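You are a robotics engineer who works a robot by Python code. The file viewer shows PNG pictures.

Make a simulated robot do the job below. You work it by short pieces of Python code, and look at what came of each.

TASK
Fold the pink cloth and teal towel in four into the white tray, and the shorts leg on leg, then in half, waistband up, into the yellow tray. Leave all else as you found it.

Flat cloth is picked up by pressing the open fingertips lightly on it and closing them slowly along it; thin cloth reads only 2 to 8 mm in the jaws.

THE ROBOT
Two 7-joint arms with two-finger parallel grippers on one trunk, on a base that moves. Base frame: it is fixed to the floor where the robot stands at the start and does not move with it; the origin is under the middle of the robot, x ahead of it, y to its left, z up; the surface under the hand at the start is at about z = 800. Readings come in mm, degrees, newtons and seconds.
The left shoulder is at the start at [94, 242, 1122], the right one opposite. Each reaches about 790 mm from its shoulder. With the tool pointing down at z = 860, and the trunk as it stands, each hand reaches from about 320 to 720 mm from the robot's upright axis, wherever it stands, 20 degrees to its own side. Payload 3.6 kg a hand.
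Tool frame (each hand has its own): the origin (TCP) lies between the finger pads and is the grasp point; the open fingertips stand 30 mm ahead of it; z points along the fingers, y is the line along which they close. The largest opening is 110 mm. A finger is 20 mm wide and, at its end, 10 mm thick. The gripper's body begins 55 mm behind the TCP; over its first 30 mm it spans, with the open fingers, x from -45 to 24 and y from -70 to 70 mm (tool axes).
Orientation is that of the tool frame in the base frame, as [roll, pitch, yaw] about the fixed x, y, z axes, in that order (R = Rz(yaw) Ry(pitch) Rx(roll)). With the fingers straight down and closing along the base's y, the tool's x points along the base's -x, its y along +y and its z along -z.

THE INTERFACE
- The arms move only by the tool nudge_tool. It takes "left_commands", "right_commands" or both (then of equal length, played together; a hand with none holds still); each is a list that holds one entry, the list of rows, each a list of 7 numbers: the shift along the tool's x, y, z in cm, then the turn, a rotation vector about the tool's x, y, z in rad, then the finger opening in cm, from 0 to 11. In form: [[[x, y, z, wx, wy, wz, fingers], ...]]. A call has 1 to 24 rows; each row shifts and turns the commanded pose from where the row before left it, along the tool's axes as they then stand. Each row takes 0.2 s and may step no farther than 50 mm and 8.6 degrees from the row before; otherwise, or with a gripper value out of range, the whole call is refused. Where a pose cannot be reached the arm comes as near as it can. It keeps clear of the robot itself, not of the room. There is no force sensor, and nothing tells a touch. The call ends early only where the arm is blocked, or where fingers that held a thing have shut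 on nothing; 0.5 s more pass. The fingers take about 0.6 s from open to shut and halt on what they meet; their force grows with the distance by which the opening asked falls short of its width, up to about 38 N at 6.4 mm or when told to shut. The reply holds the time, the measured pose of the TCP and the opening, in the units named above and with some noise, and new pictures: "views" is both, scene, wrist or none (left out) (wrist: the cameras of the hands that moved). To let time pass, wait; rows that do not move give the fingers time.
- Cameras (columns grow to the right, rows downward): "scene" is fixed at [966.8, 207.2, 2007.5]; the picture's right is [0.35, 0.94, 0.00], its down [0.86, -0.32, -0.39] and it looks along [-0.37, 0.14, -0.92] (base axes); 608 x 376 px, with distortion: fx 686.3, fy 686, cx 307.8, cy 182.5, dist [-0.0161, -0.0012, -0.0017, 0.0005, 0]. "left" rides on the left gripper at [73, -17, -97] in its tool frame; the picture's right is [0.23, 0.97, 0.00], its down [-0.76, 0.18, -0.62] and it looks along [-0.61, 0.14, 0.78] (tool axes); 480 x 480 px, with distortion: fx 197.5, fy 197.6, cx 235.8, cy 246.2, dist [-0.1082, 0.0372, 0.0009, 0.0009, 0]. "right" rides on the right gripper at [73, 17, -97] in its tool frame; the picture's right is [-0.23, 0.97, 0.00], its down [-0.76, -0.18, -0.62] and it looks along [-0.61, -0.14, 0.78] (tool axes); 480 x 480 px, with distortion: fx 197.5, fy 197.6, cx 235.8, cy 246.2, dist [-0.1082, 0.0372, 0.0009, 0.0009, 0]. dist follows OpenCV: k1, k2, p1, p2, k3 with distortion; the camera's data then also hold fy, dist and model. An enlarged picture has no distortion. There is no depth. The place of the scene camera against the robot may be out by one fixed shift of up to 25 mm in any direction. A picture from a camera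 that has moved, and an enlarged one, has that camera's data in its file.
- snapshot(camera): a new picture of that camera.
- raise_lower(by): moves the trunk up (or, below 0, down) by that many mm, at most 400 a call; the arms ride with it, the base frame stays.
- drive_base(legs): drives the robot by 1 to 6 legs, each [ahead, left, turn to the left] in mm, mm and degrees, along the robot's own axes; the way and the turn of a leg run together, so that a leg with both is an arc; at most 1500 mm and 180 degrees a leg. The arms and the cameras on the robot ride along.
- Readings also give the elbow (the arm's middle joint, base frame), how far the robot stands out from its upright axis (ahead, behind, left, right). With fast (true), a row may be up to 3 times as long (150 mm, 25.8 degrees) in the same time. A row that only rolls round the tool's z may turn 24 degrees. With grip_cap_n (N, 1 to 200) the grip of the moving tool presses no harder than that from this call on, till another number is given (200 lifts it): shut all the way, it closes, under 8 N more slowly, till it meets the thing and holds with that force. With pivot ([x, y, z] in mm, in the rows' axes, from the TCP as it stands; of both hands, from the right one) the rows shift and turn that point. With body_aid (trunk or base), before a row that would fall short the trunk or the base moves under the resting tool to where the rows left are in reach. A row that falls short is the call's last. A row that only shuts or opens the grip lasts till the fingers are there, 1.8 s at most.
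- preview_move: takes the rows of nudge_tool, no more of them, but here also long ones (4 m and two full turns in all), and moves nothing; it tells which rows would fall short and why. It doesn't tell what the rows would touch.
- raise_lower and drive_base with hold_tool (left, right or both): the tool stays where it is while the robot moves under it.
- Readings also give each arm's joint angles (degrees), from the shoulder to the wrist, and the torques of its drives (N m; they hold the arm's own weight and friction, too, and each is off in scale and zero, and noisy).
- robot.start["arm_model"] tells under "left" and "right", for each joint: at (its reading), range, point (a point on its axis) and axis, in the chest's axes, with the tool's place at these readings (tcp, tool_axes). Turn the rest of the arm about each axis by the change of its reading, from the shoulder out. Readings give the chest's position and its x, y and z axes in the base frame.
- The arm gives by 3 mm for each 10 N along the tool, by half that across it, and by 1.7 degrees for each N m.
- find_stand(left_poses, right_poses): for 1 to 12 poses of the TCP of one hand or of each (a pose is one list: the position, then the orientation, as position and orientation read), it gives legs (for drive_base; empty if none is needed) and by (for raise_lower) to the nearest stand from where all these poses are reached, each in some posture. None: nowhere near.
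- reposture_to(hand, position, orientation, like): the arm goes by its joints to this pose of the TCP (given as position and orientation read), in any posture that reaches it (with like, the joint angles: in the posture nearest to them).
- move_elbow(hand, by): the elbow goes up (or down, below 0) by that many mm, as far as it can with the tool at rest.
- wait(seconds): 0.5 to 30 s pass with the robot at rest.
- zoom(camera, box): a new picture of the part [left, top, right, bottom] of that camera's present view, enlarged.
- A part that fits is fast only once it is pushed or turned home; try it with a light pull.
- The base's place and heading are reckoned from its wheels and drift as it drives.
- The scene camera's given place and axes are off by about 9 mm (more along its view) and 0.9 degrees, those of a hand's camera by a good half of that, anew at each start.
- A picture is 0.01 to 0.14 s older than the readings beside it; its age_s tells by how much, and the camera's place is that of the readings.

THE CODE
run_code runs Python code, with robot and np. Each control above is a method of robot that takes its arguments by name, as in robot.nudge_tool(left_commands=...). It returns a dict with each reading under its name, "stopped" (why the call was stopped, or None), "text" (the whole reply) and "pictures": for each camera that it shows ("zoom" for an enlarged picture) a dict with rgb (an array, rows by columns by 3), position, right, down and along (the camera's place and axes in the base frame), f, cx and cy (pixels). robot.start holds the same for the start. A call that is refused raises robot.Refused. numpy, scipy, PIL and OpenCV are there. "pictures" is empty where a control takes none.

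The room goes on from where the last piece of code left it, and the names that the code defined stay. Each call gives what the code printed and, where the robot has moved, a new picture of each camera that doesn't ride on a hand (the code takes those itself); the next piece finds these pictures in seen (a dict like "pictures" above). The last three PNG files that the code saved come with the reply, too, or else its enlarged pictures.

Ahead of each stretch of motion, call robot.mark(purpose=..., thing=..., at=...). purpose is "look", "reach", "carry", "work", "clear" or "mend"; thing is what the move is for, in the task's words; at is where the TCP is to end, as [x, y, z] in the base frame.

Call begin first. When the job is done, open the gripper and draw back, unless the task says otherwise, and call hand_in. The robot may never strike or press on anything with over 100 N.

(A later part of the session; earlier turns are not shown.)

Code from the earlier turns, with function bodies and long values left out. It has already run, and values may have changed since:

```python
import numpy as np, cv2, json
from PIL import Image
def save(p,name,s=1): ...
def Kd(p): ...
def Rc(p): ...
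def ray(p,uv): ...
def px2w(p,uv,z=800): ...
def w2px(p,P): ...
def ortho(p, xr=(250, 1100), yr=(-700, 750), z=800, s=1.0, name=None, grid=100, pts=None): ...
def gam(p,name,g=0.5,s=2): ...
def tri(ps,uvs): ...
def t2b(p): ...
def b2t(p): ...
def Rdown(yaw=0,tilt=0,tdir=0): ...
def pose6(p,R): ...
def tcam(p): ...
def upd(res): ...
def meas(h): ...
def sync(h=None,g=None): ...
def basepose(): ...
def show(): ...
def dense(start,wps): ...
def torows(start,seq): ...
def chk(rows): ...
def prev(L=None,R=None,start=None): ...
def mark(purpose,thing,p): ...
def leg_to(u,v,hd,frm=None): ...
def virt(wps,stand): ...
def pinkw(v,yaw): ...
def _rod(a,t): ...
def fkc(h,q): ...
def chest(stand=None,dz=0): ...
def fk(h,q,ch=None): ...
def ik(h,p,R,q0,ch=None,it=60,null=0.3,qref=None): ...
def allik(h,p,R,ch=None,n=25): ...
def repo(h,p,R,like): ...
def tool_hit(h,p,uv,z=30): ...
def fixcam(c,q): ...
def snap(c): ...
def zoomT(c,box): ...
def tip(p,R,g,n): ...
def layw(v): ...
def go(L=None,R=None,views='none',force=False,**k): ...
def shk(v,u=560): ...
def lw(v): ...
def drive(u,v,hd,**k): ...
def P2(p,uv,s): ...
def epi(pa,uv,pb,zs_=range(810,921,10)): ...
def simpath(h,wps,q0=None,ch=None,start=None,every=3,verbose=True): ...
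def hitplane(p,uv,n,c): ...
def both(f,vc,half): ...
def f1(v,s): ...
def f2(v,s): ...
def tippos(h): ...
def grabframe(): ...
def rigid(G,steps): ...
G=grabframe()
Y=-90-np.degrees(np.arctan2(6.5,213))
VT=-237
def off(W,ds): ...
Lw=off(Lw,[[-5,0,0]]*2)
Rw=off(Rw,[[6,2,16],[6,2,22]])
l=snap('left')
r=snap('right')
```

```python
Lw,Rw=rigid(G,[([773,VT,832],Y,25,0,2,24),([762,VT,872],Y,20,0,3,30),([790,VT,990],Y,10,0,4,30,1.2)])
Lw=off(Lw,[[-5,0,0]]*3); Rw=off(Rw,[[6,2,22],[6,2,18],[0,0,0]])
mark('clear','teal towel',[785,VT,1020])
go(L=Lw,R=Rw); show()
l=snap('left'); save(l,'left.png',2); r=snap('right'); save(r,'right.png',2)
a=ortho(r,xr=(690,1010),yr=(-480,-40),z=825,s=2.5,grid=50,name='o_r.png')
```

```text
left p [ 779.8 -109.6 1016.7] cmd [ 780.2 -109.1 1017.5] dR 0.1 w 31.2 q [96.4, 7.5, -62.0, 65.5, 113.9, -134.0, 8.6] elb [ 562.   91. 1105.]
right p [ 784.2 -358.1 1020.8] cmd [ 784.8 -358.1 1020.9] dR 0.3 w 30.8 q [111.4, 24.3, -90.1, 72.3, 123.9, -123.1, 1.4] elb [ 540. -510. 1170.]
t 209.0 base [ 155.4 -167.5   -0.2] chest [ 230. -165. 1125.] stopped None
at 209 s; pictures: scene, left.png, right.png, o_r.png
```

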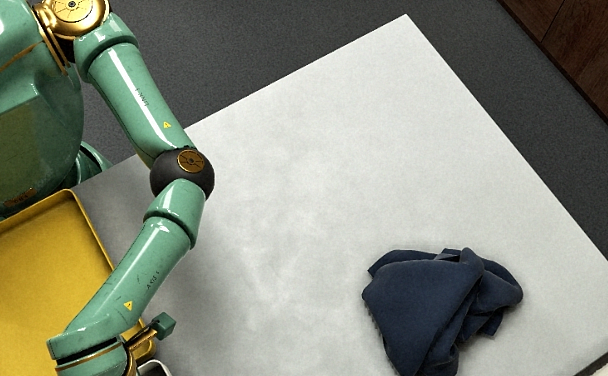

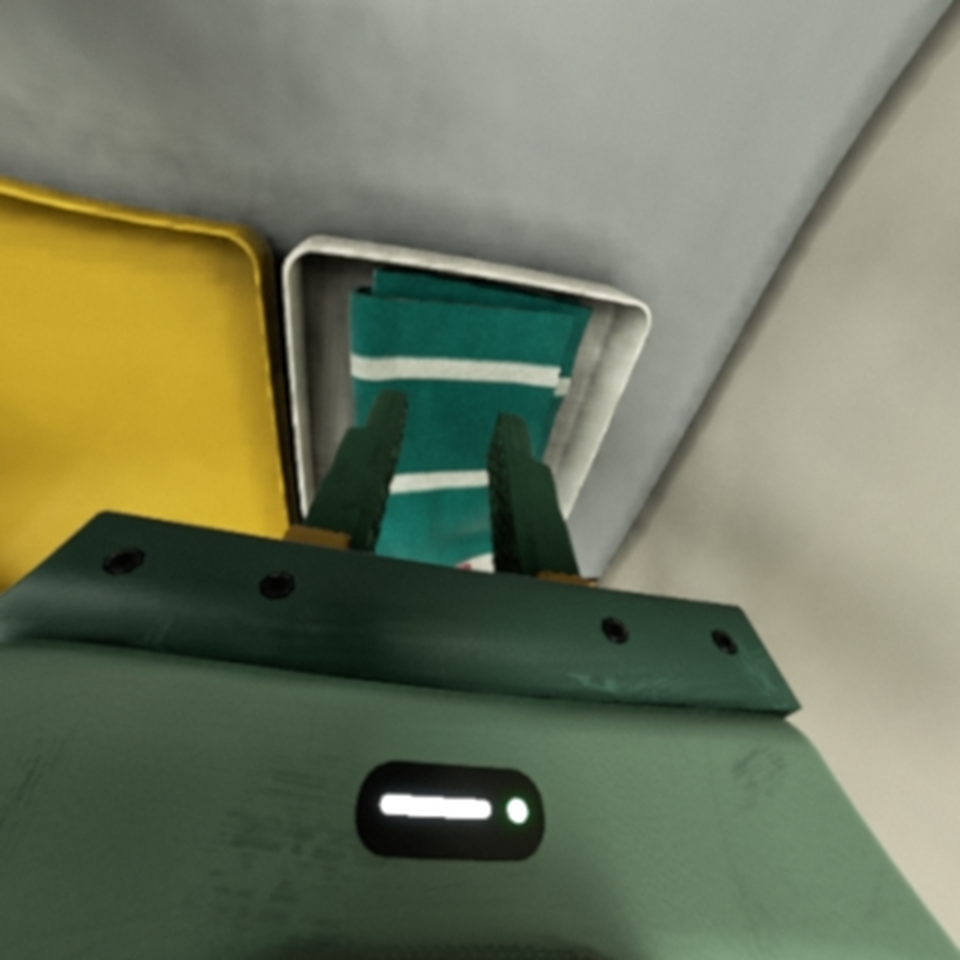

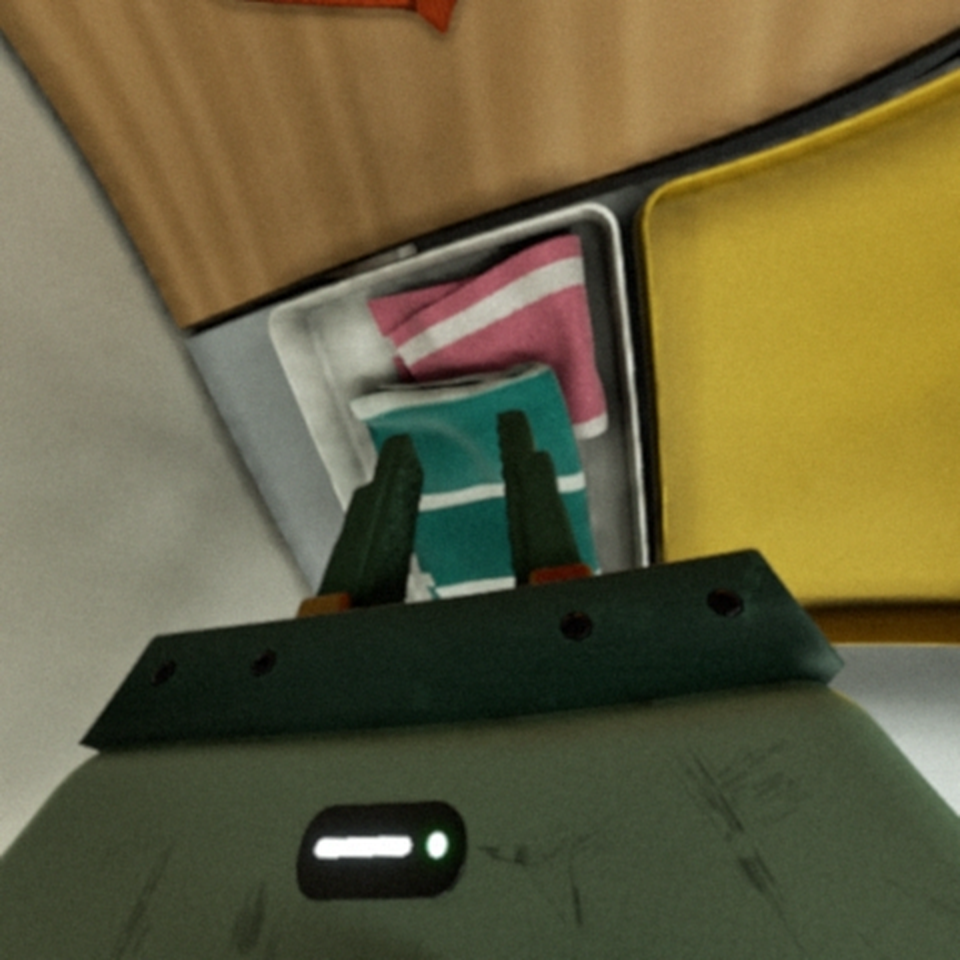

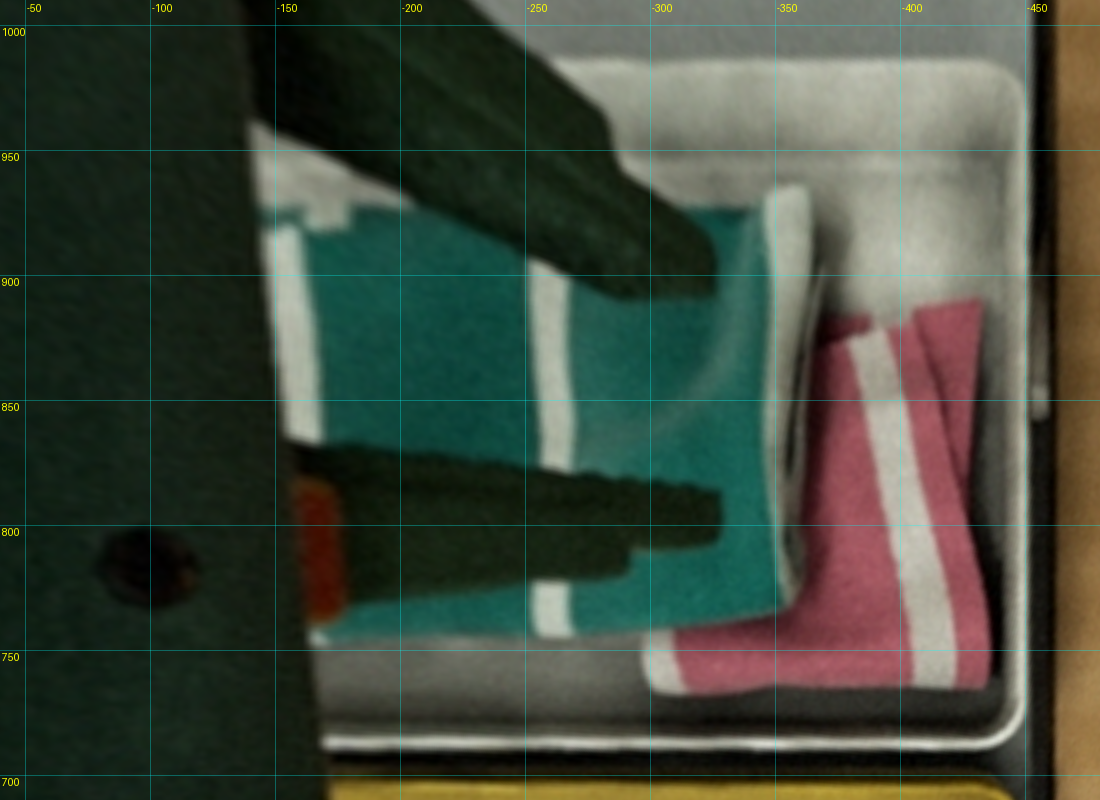

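```python
zr=zoomT('right',[130,90,330,290]); save(zr,'z1.png',1.8)
zl=zoomT('left',[140,100,340,300]); save(zl,'z2.png',1.8)
def enh(p,name,s=2,lo=0,hi=110,g=0.8):
    a=np.clip((p['rgb'].astype(float)-lo)/(hi-lo),0,1)**g
    a=cv2.fastNlMeansDenoisingColored((a*255).astype(np.uint8),None,4,4,5,15)
    Image.fromarray(a).resize((int(a.shape[1]*s),int(a.shape[0]*s)),Image.LANCZOS).save(name)
zs=zoomT('scene',[350,240,535,376]); enh(zs,'z3.png',2.2)
```

```text
at 209 s; pictures: z1.png, z2.png, z3.png
```

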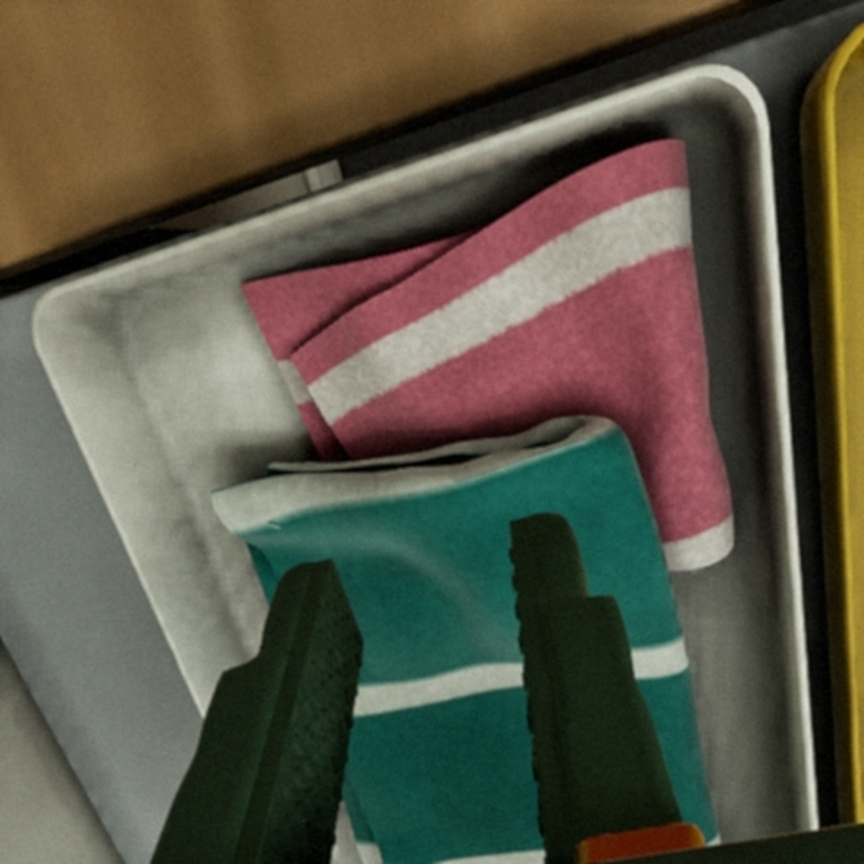

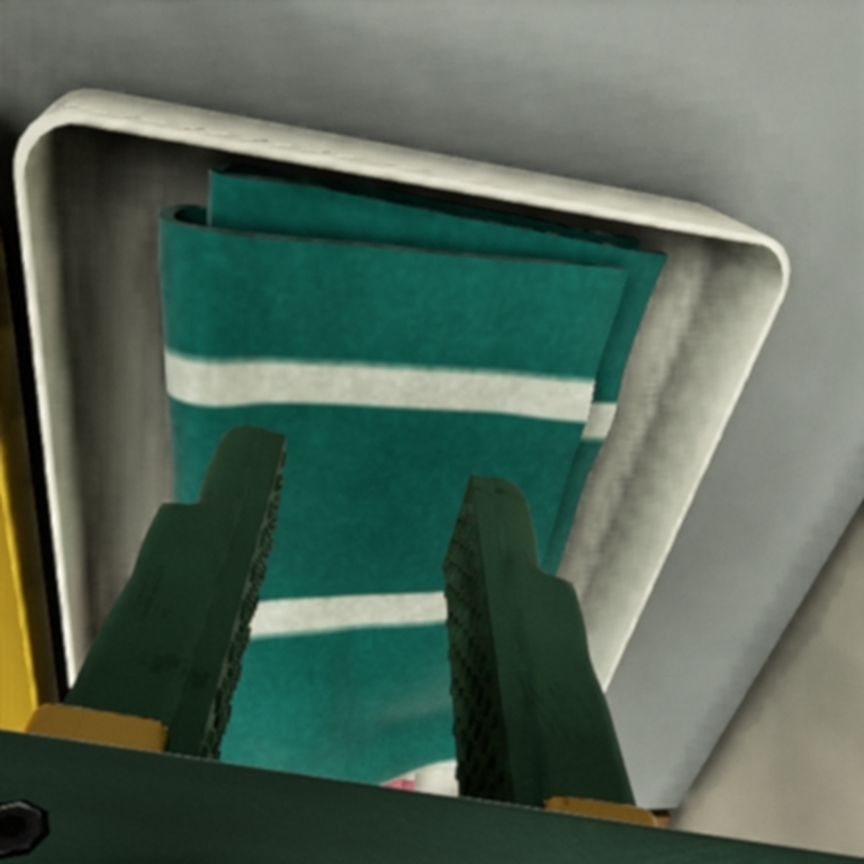

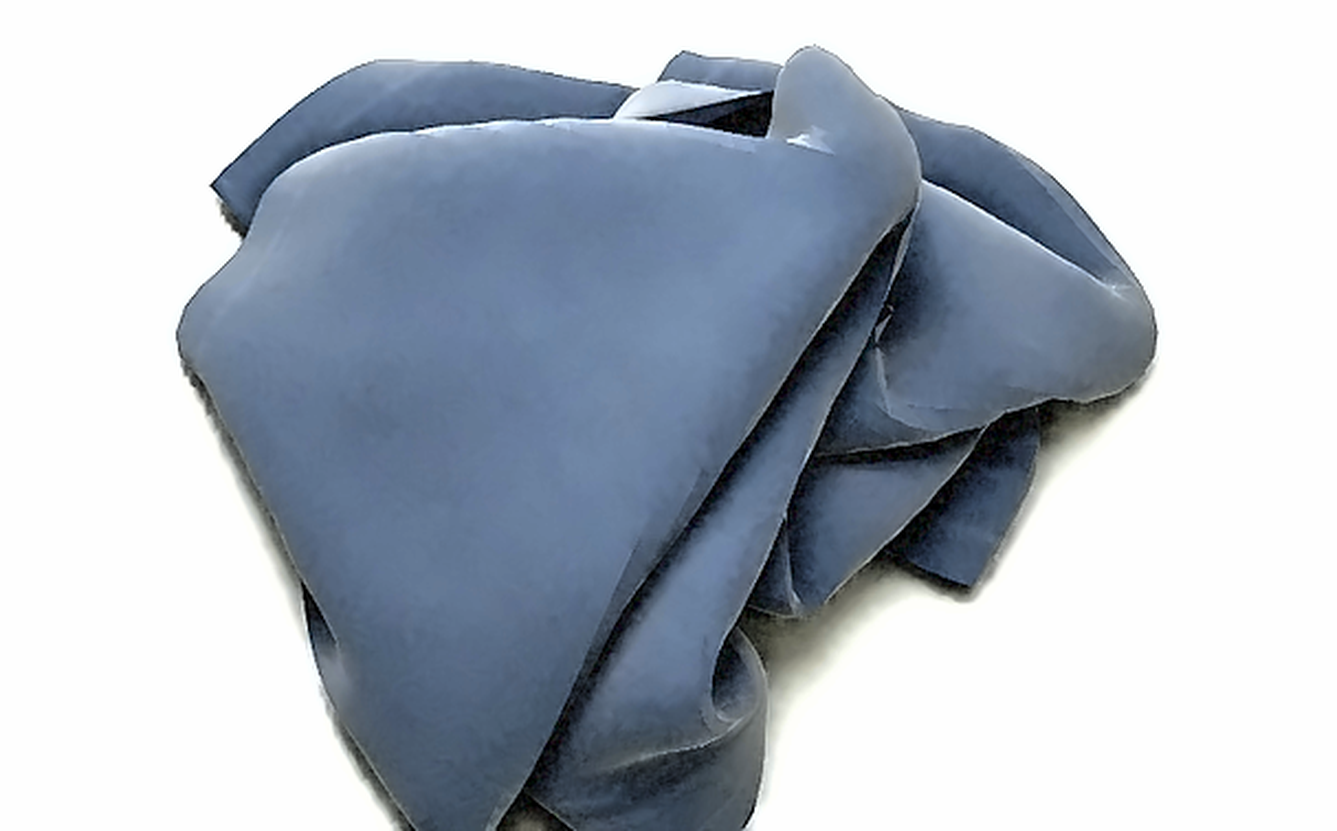

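```python
def zavg(c,box,n=5):
    ps=[zoomT(c,box) for i in range(n)]; p=dict(ps[0]); p['rgb']=np.mean([q['rgb'] for q in ps],0).astype(np.uint8); return p
def enh(p,name,s=2,lo=0,hi=110,g=0.8):
    a=(np.clip((p['rgb'].astype(float)-lo)/(hi-lo),0,1)**g*255).astype(np.uint8)
    Image.fromarray(a).resize((int(a.shape[1]*s),int(a.shape[0]*s)),Image.LANCZOS).save(name)
za=zavg('scene',[355,240,445,300]); enh(za,'z1.png')
zb=zavg('scene',[425,240,515,300]); enh(zb,'z2.png')
zc=zavg('scene',[435,300,530,376]); enh(zc,'z3.png',hi=90)
```

```text
at 209 s; pictures: z1.png, z2.png, z3.png
```

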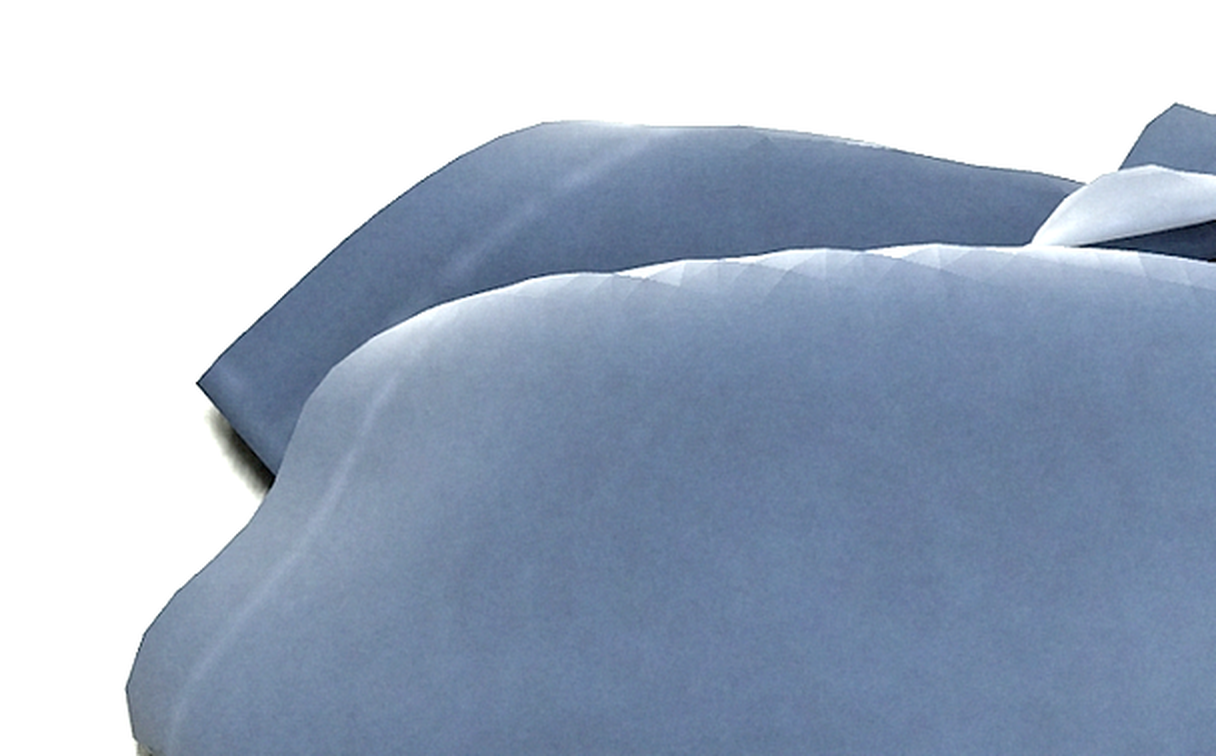

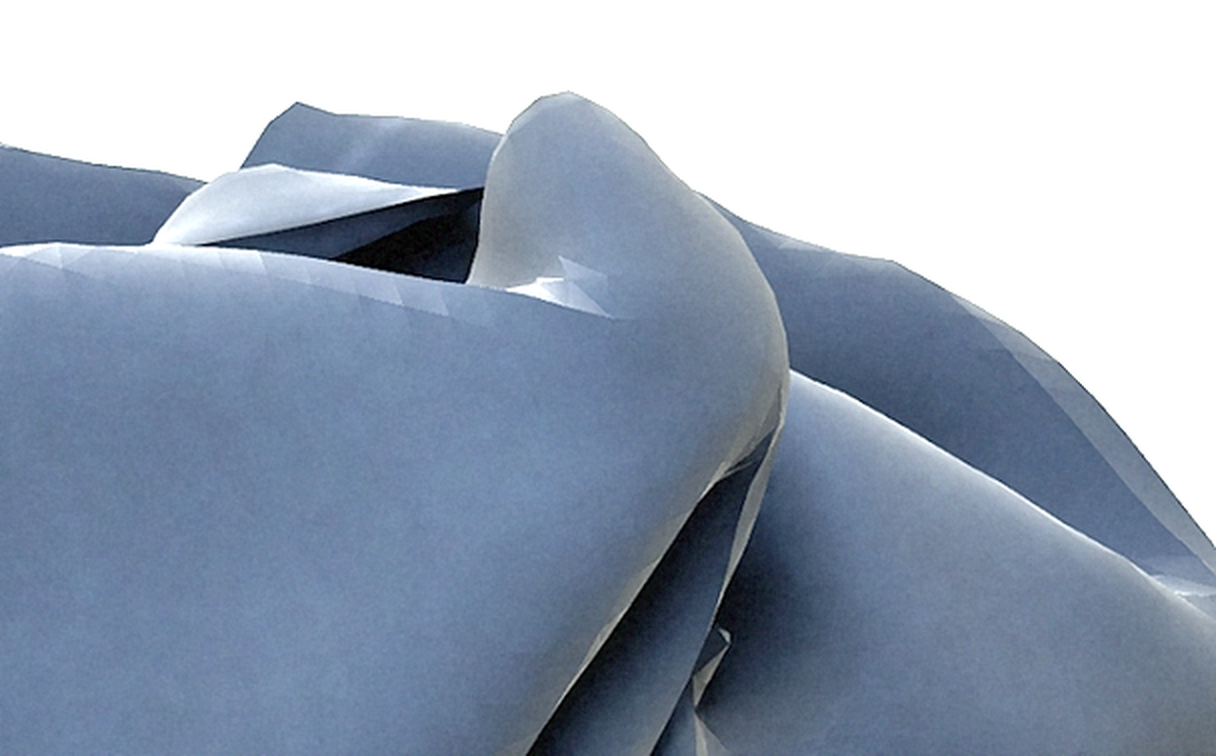

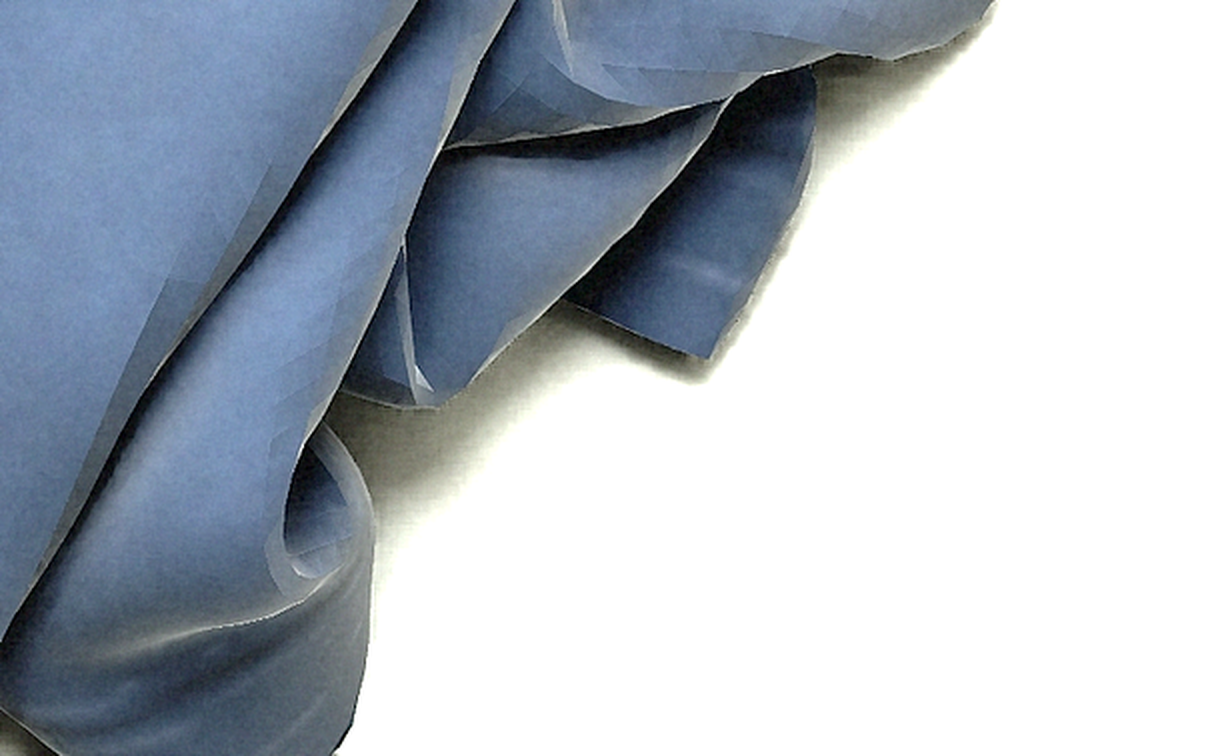

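```python
mark('reach','shorts',[785,320,1020])
drive(155,385,0); show()
l=snap('left'); r=snap('right')
enh(l,'left.png',2,hi=200,g=0.6); enh(r,'right.png',2,hi=200,g=0.6)
```

```text
left p [ 787.3  429.2 1017. ] cmd [ 787.3  429.2 1017. ] dR 0.0 w 31.2 q [96.5, 7.5, -62.0, 65.3, 113.9, -134.0, 8.5] elb [ 572.  633. 1105.]
right p [ 788.2  180.4 1020.7] cmd [ 788.2  180.4 1020.7] dR 0.0 w 30.8 q [111.4, 24.2, -90.0, 72.1, 123.9, -123.1, 1.3] elb [ 542.   33. 1170.]
t 212.4 base [159.7 381.6  -1.1] chest [ 236.  381. 1125.] stopped None
at 212 s; pictures: scene, left.png, right.png
```

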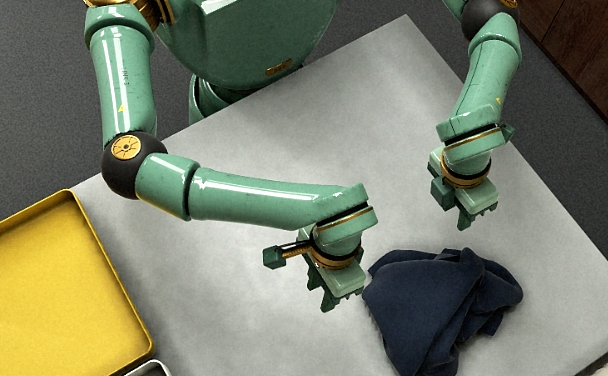

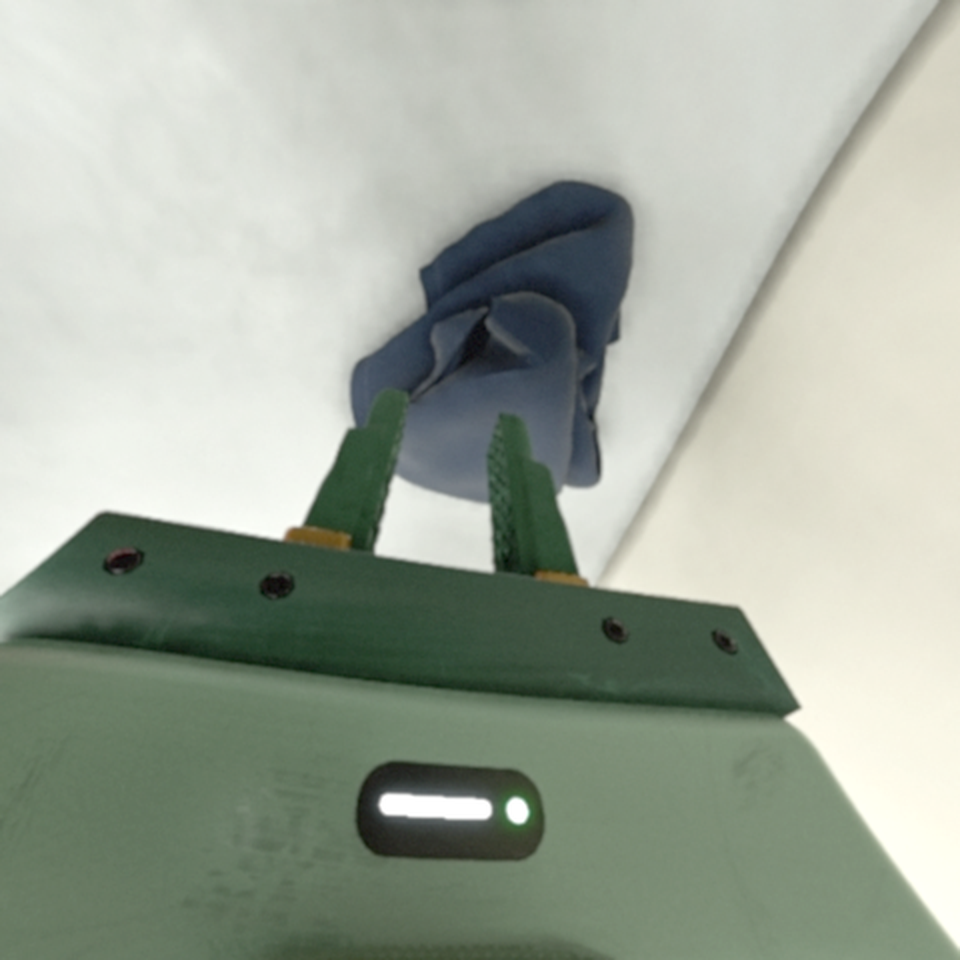

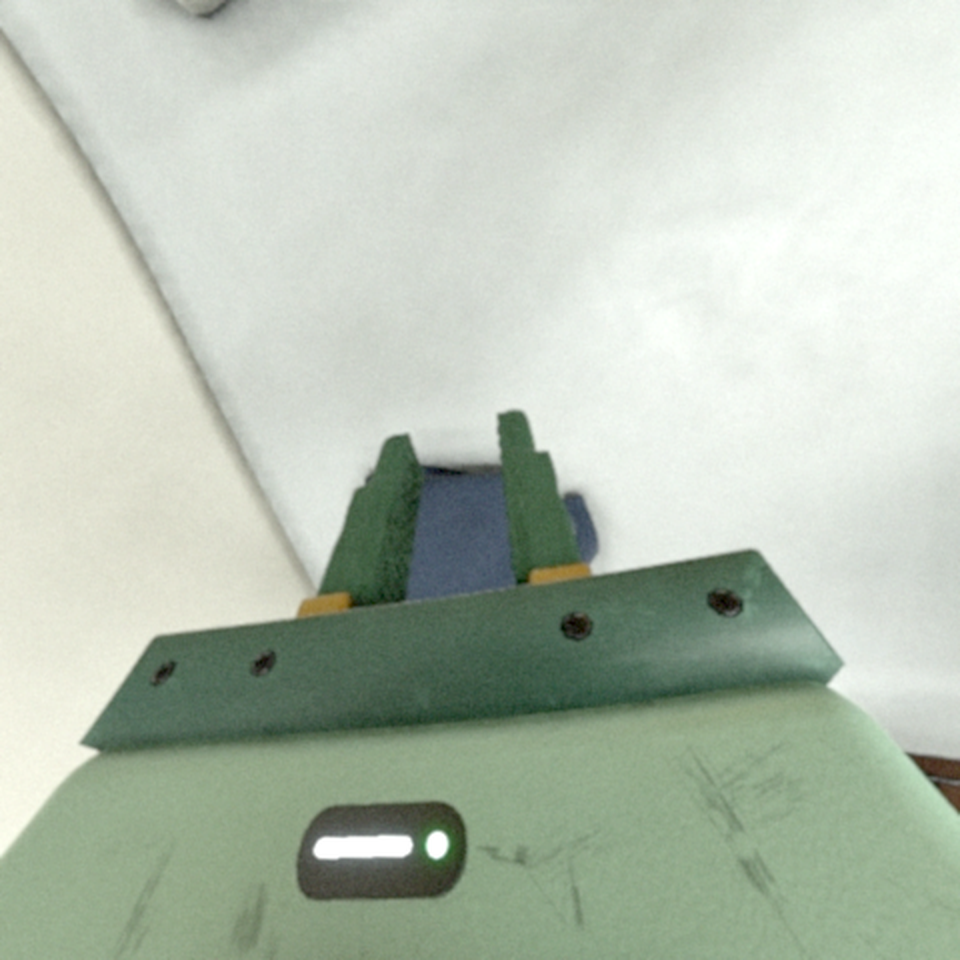

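```python
zl=zavg('left',[160,80,330,260],4); enh(zl,'z1.png',2.2,hi=130)
zd=zavg('scene',[385,320,475,376],4); enh(zd,'z2.png',2,hi=90)
zr=zavg('right',[170,200,310,310],4); enh(zr,'z3.png',1.6,hi=120)
```

```text
at 212 s; pictures: z1.png, z2.png, z3.png
```

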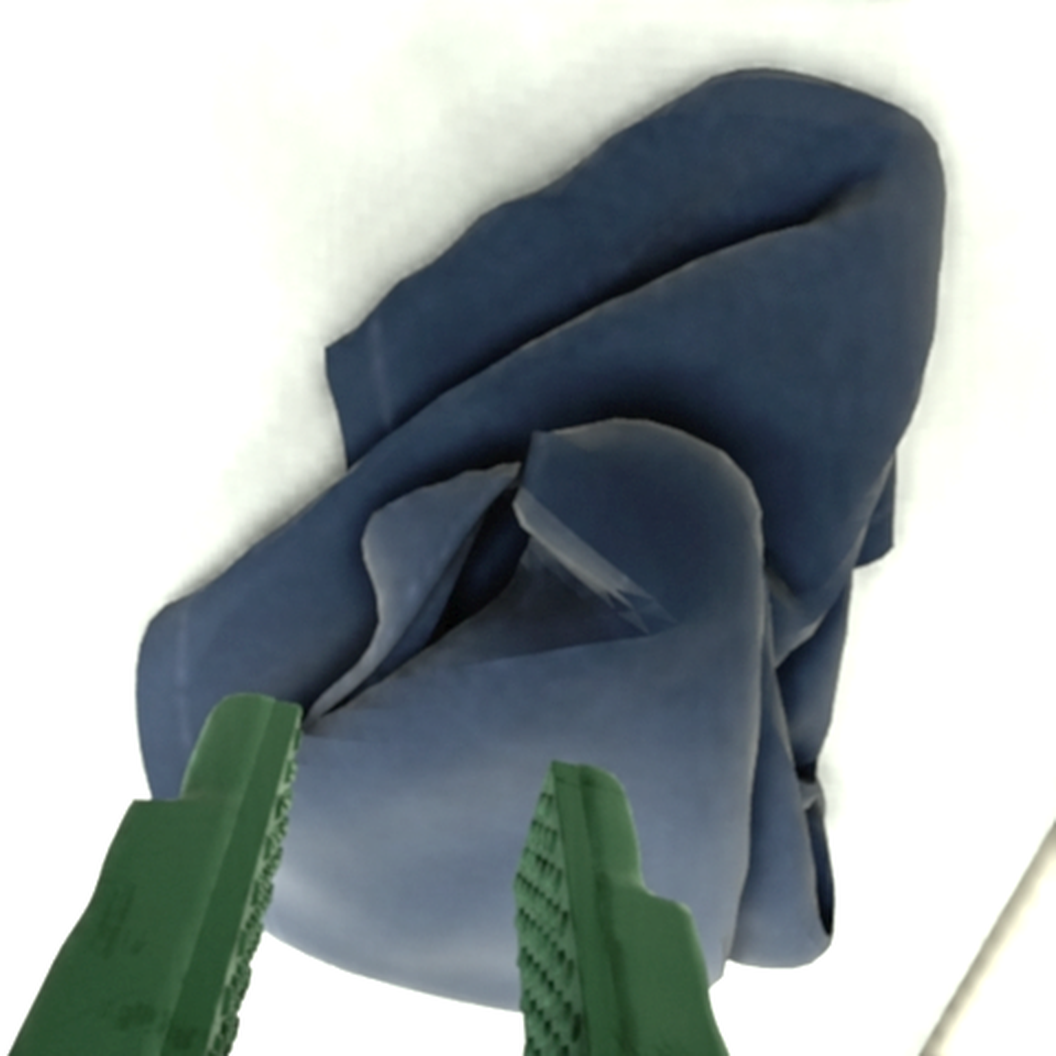

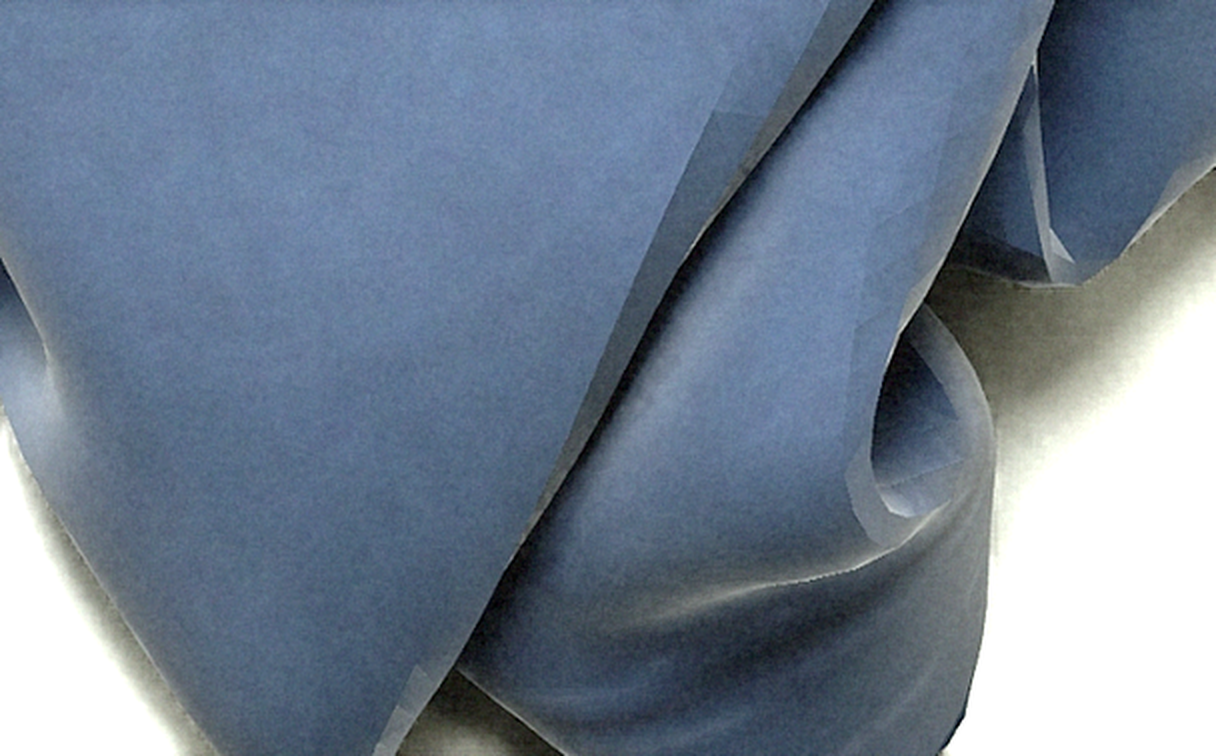

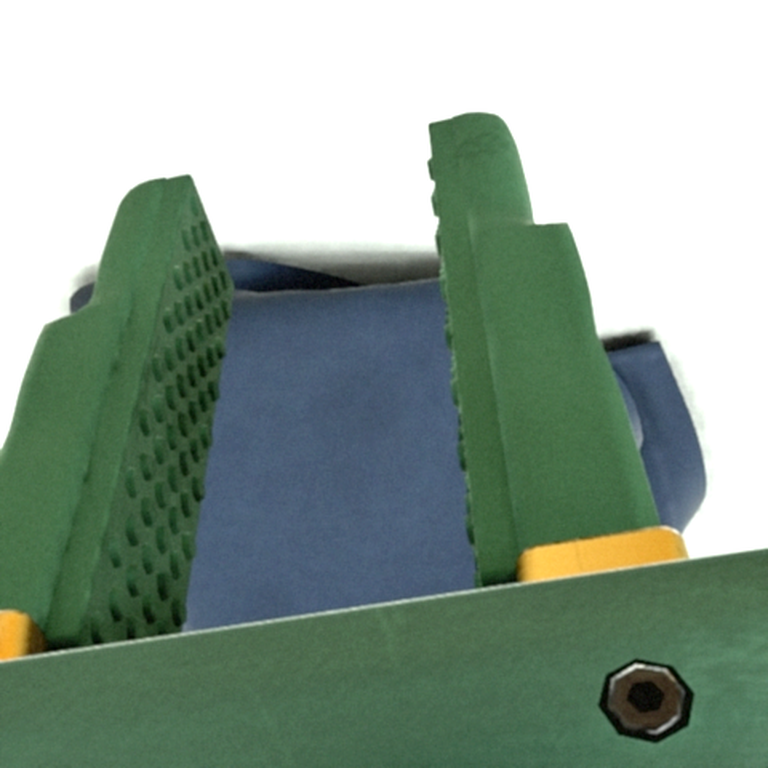

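```python
print('P2',px2w(zl,[P2(zl,(328,347),2.2)],803).round(),px2w(zb,[P2(zb,(297,102),2)],803).round())
print('P3',tri([zl,zc],[P2(zl,(893,547),2.2),P2(zc,(708,359),2)]))
print('P3 edges',px2w(zc,[P2(zc,q,2) for q in[(708,359),(565,298),(790,220),(815,100)]],808).round())
print('P1',px2w(za,[P2(za,(197,383),2)],805).round(),px2w(zr,[P2(zr,(660,343),1.6)],805).round())
print('top',tri([zl,zb],[P2(zl,(620,420),2.2),P2(zb,(565,92),2)]))
print('lobe',tri([zl,zs],[P2(zl,(925,130),2.2),P2(zs,(1155,320),2.2)]))
for stn in((160,381,-35),(160,381,-45)):
    ch=chest(stn)
    for tilt in(0,15):
        q,e,el=ik('left',[975,425,835],Rdown(-90,tilt,0),[90,20,-80,60,110,-100,0],ch); print(stn,tilt,q.round(),round(e))
```

```text
P2 [[792. 448. 803.]] [[802. 451. 803.]]
P3 (array([972.50802646, 423.28840636, 797.14705125]), [np.float64(4.521210815856836), np.float64(4.521210815857083)])
P3 edges [[976. 423. 808.]
 [954. 409. 808.]
 [964. 451. 808.]
 [949. 468. 808.]]
P1 [[761. 306. 805.]] [[765. 303. 805.]]
top (array([837.16827652, 455.78624044, 890.67511198]), [np.float64(4.550667886507413), np.float64(4.550667886507406)])
lobe (array([939.4460582 , 520.37478381, 787.97025162]), [np.float64(4.846354535890092), np.float64(4.846354535890089)])
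(160, 381, -35) 0 [  83.   31.  -34.   21.   75. -107.  -39.] 17
(160, 381, -35) 15 [ 78.  46. -61.  51.  88. -90. -27.] 0
(160, 381, -45) 0 [  76.   53.  -52.   37.  101. -106.  -32.] 0
(160, 381, -45) 15 [ 70.  66. -62.  64.  94. -86. -23.] 0
at 212 s; pictures: none, as the robot has not moved
```

```python
mark('reach','shorts',[960,440,960])
drive(158,381,-42); show()
Rp=Rdown(-157,6,20)
Lw=[tip([880,250,1000],Rdown(-145,10,-10),36,6),tip([962,435,935],Rp,40,7)]
prev(Lw)
```

```text
left p [ 659.1    1.8 1017.4] cmd [ 659.1    1.8 1017.4] dR 0.0 w 31.2 q [96.5, 7.5, -62.0, 65.3, 113.9, -134.1, 8.5] elb [ 632.  297. 1105.]
right p [ 494.8 -185.1 1020.6] cmd [ 494.8 -185.1 1020.6] dR 0.0 w 30.8 q [111.3, 24.3, -90.0, 72.2, 123.8, -123.0, 1.3] elb [ 212. -133. 1169.]
t 214.6 base [157.5 382.7 -42.5] chest [ 214.  330. 1125.] stopped None
left (13, np.float64(66.6), np.float64(2.1))
every row is in reach
at 215 s; pictures: scene
```

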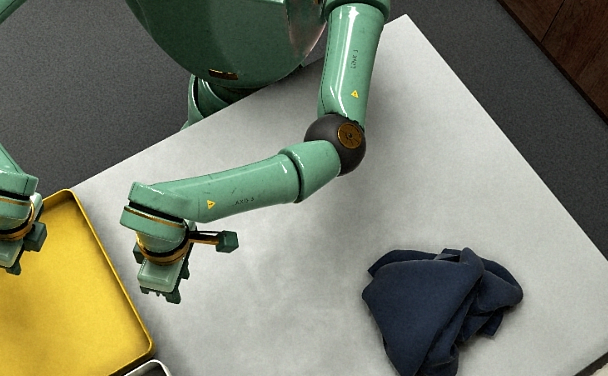

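```python
Lw=[tip([870,260,995],Rdown(-145,10,-10),36,9),tip([966,435,935],Rp,40,7)]
go(L=Lw); show()
l=snap('left'); enh(l,'left.png',2,hi=200,g=0.6)
zl=zavg('left',[60,90,340,300],4); enh(zl,'z1.png',2.4,hi=130)
```

```text
left p [964.4 433.9 963.5] cmd [963.1 433.9 964.8] dR 0.3 w 40.3 q [79.9, 54.7, -36.3, 55.2, 103.2, -134.4, -77.4] elb [ 696.  550. 1070.]
right p [ 495.9 -184.5 1020.7] cmd [ 494.8 -185.1 1020.6] dR 0.2 w 30.8 q [111.4, 24.3, -90.0, 72.1, 123.9, -123.1, 1.3] elb [ 212. -133. 1169.]
t 218.3 base [157.5 382.7 -42.5] chest [ 215.  331. 1125.] stopped None
at 218 s; pictures: scene, left.png, z1.png
```

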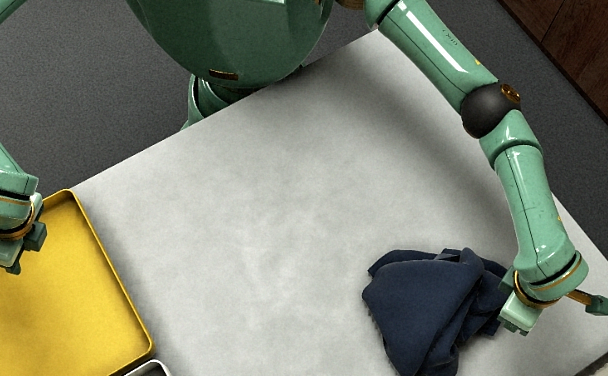

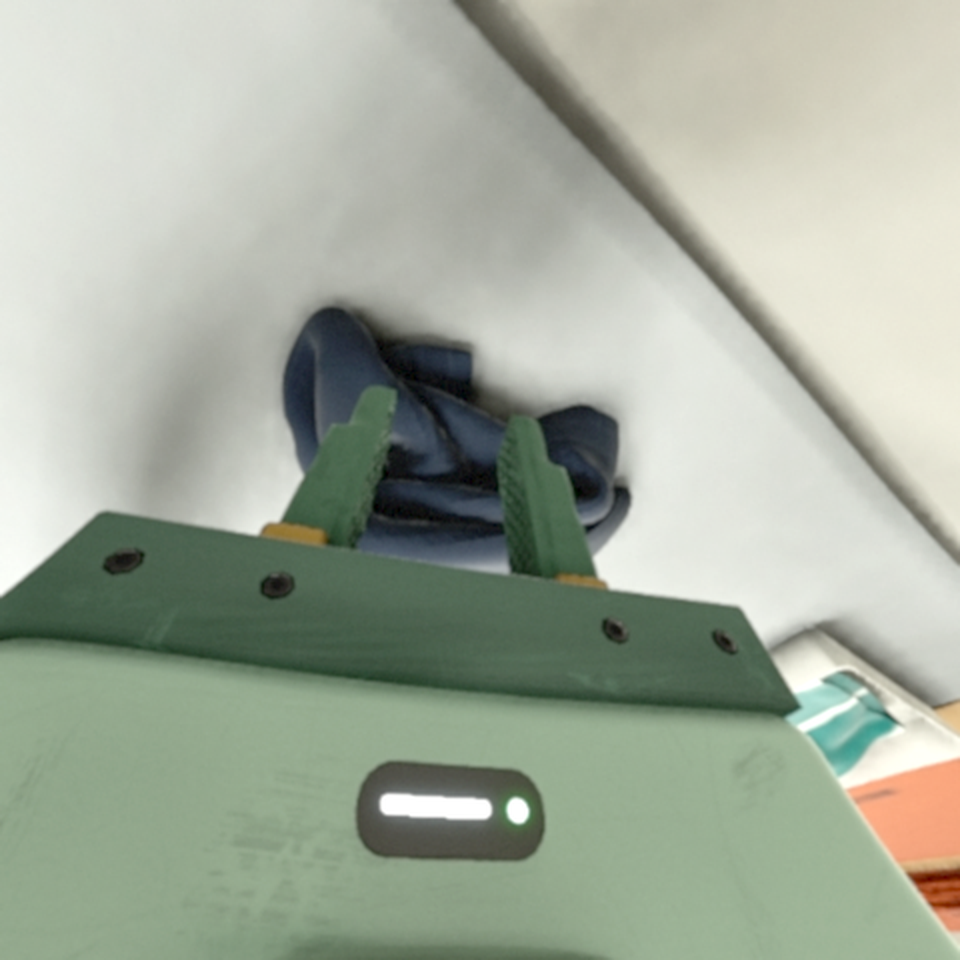

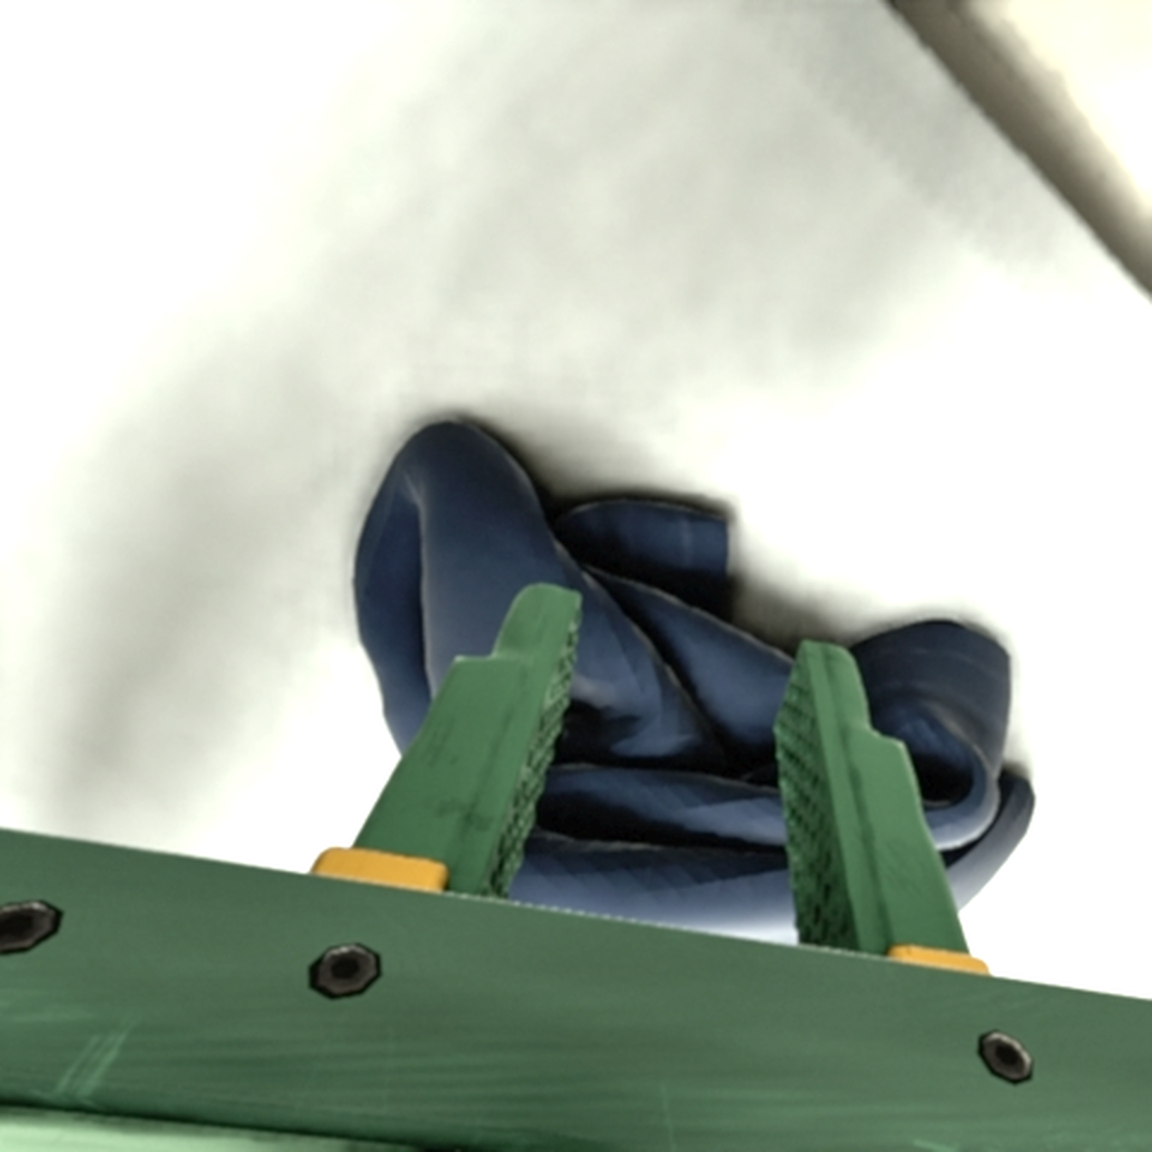

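```python
zl1=zavg('left',[180,150,260,230],5); enh(zl1,'z1.png',2,hi=90)
zl2=zavg('left',[245,185,325,265],5); enh(zl2,'z2.png',2,hi=90)
ortho(zl,xr=(850,1080),yr=(230,560),z=806,s=3,grid=50,name='o_l.png')
a=np.array(Image.open('o_l.png')).astype(float); Image.fromarray((np.clip(a/150,0,1)**0.7*255).astype(np.uint8)).save('o_l.png')
```

```text
at 218 s; pictures: z1.png, z2.png, o_l.png
```

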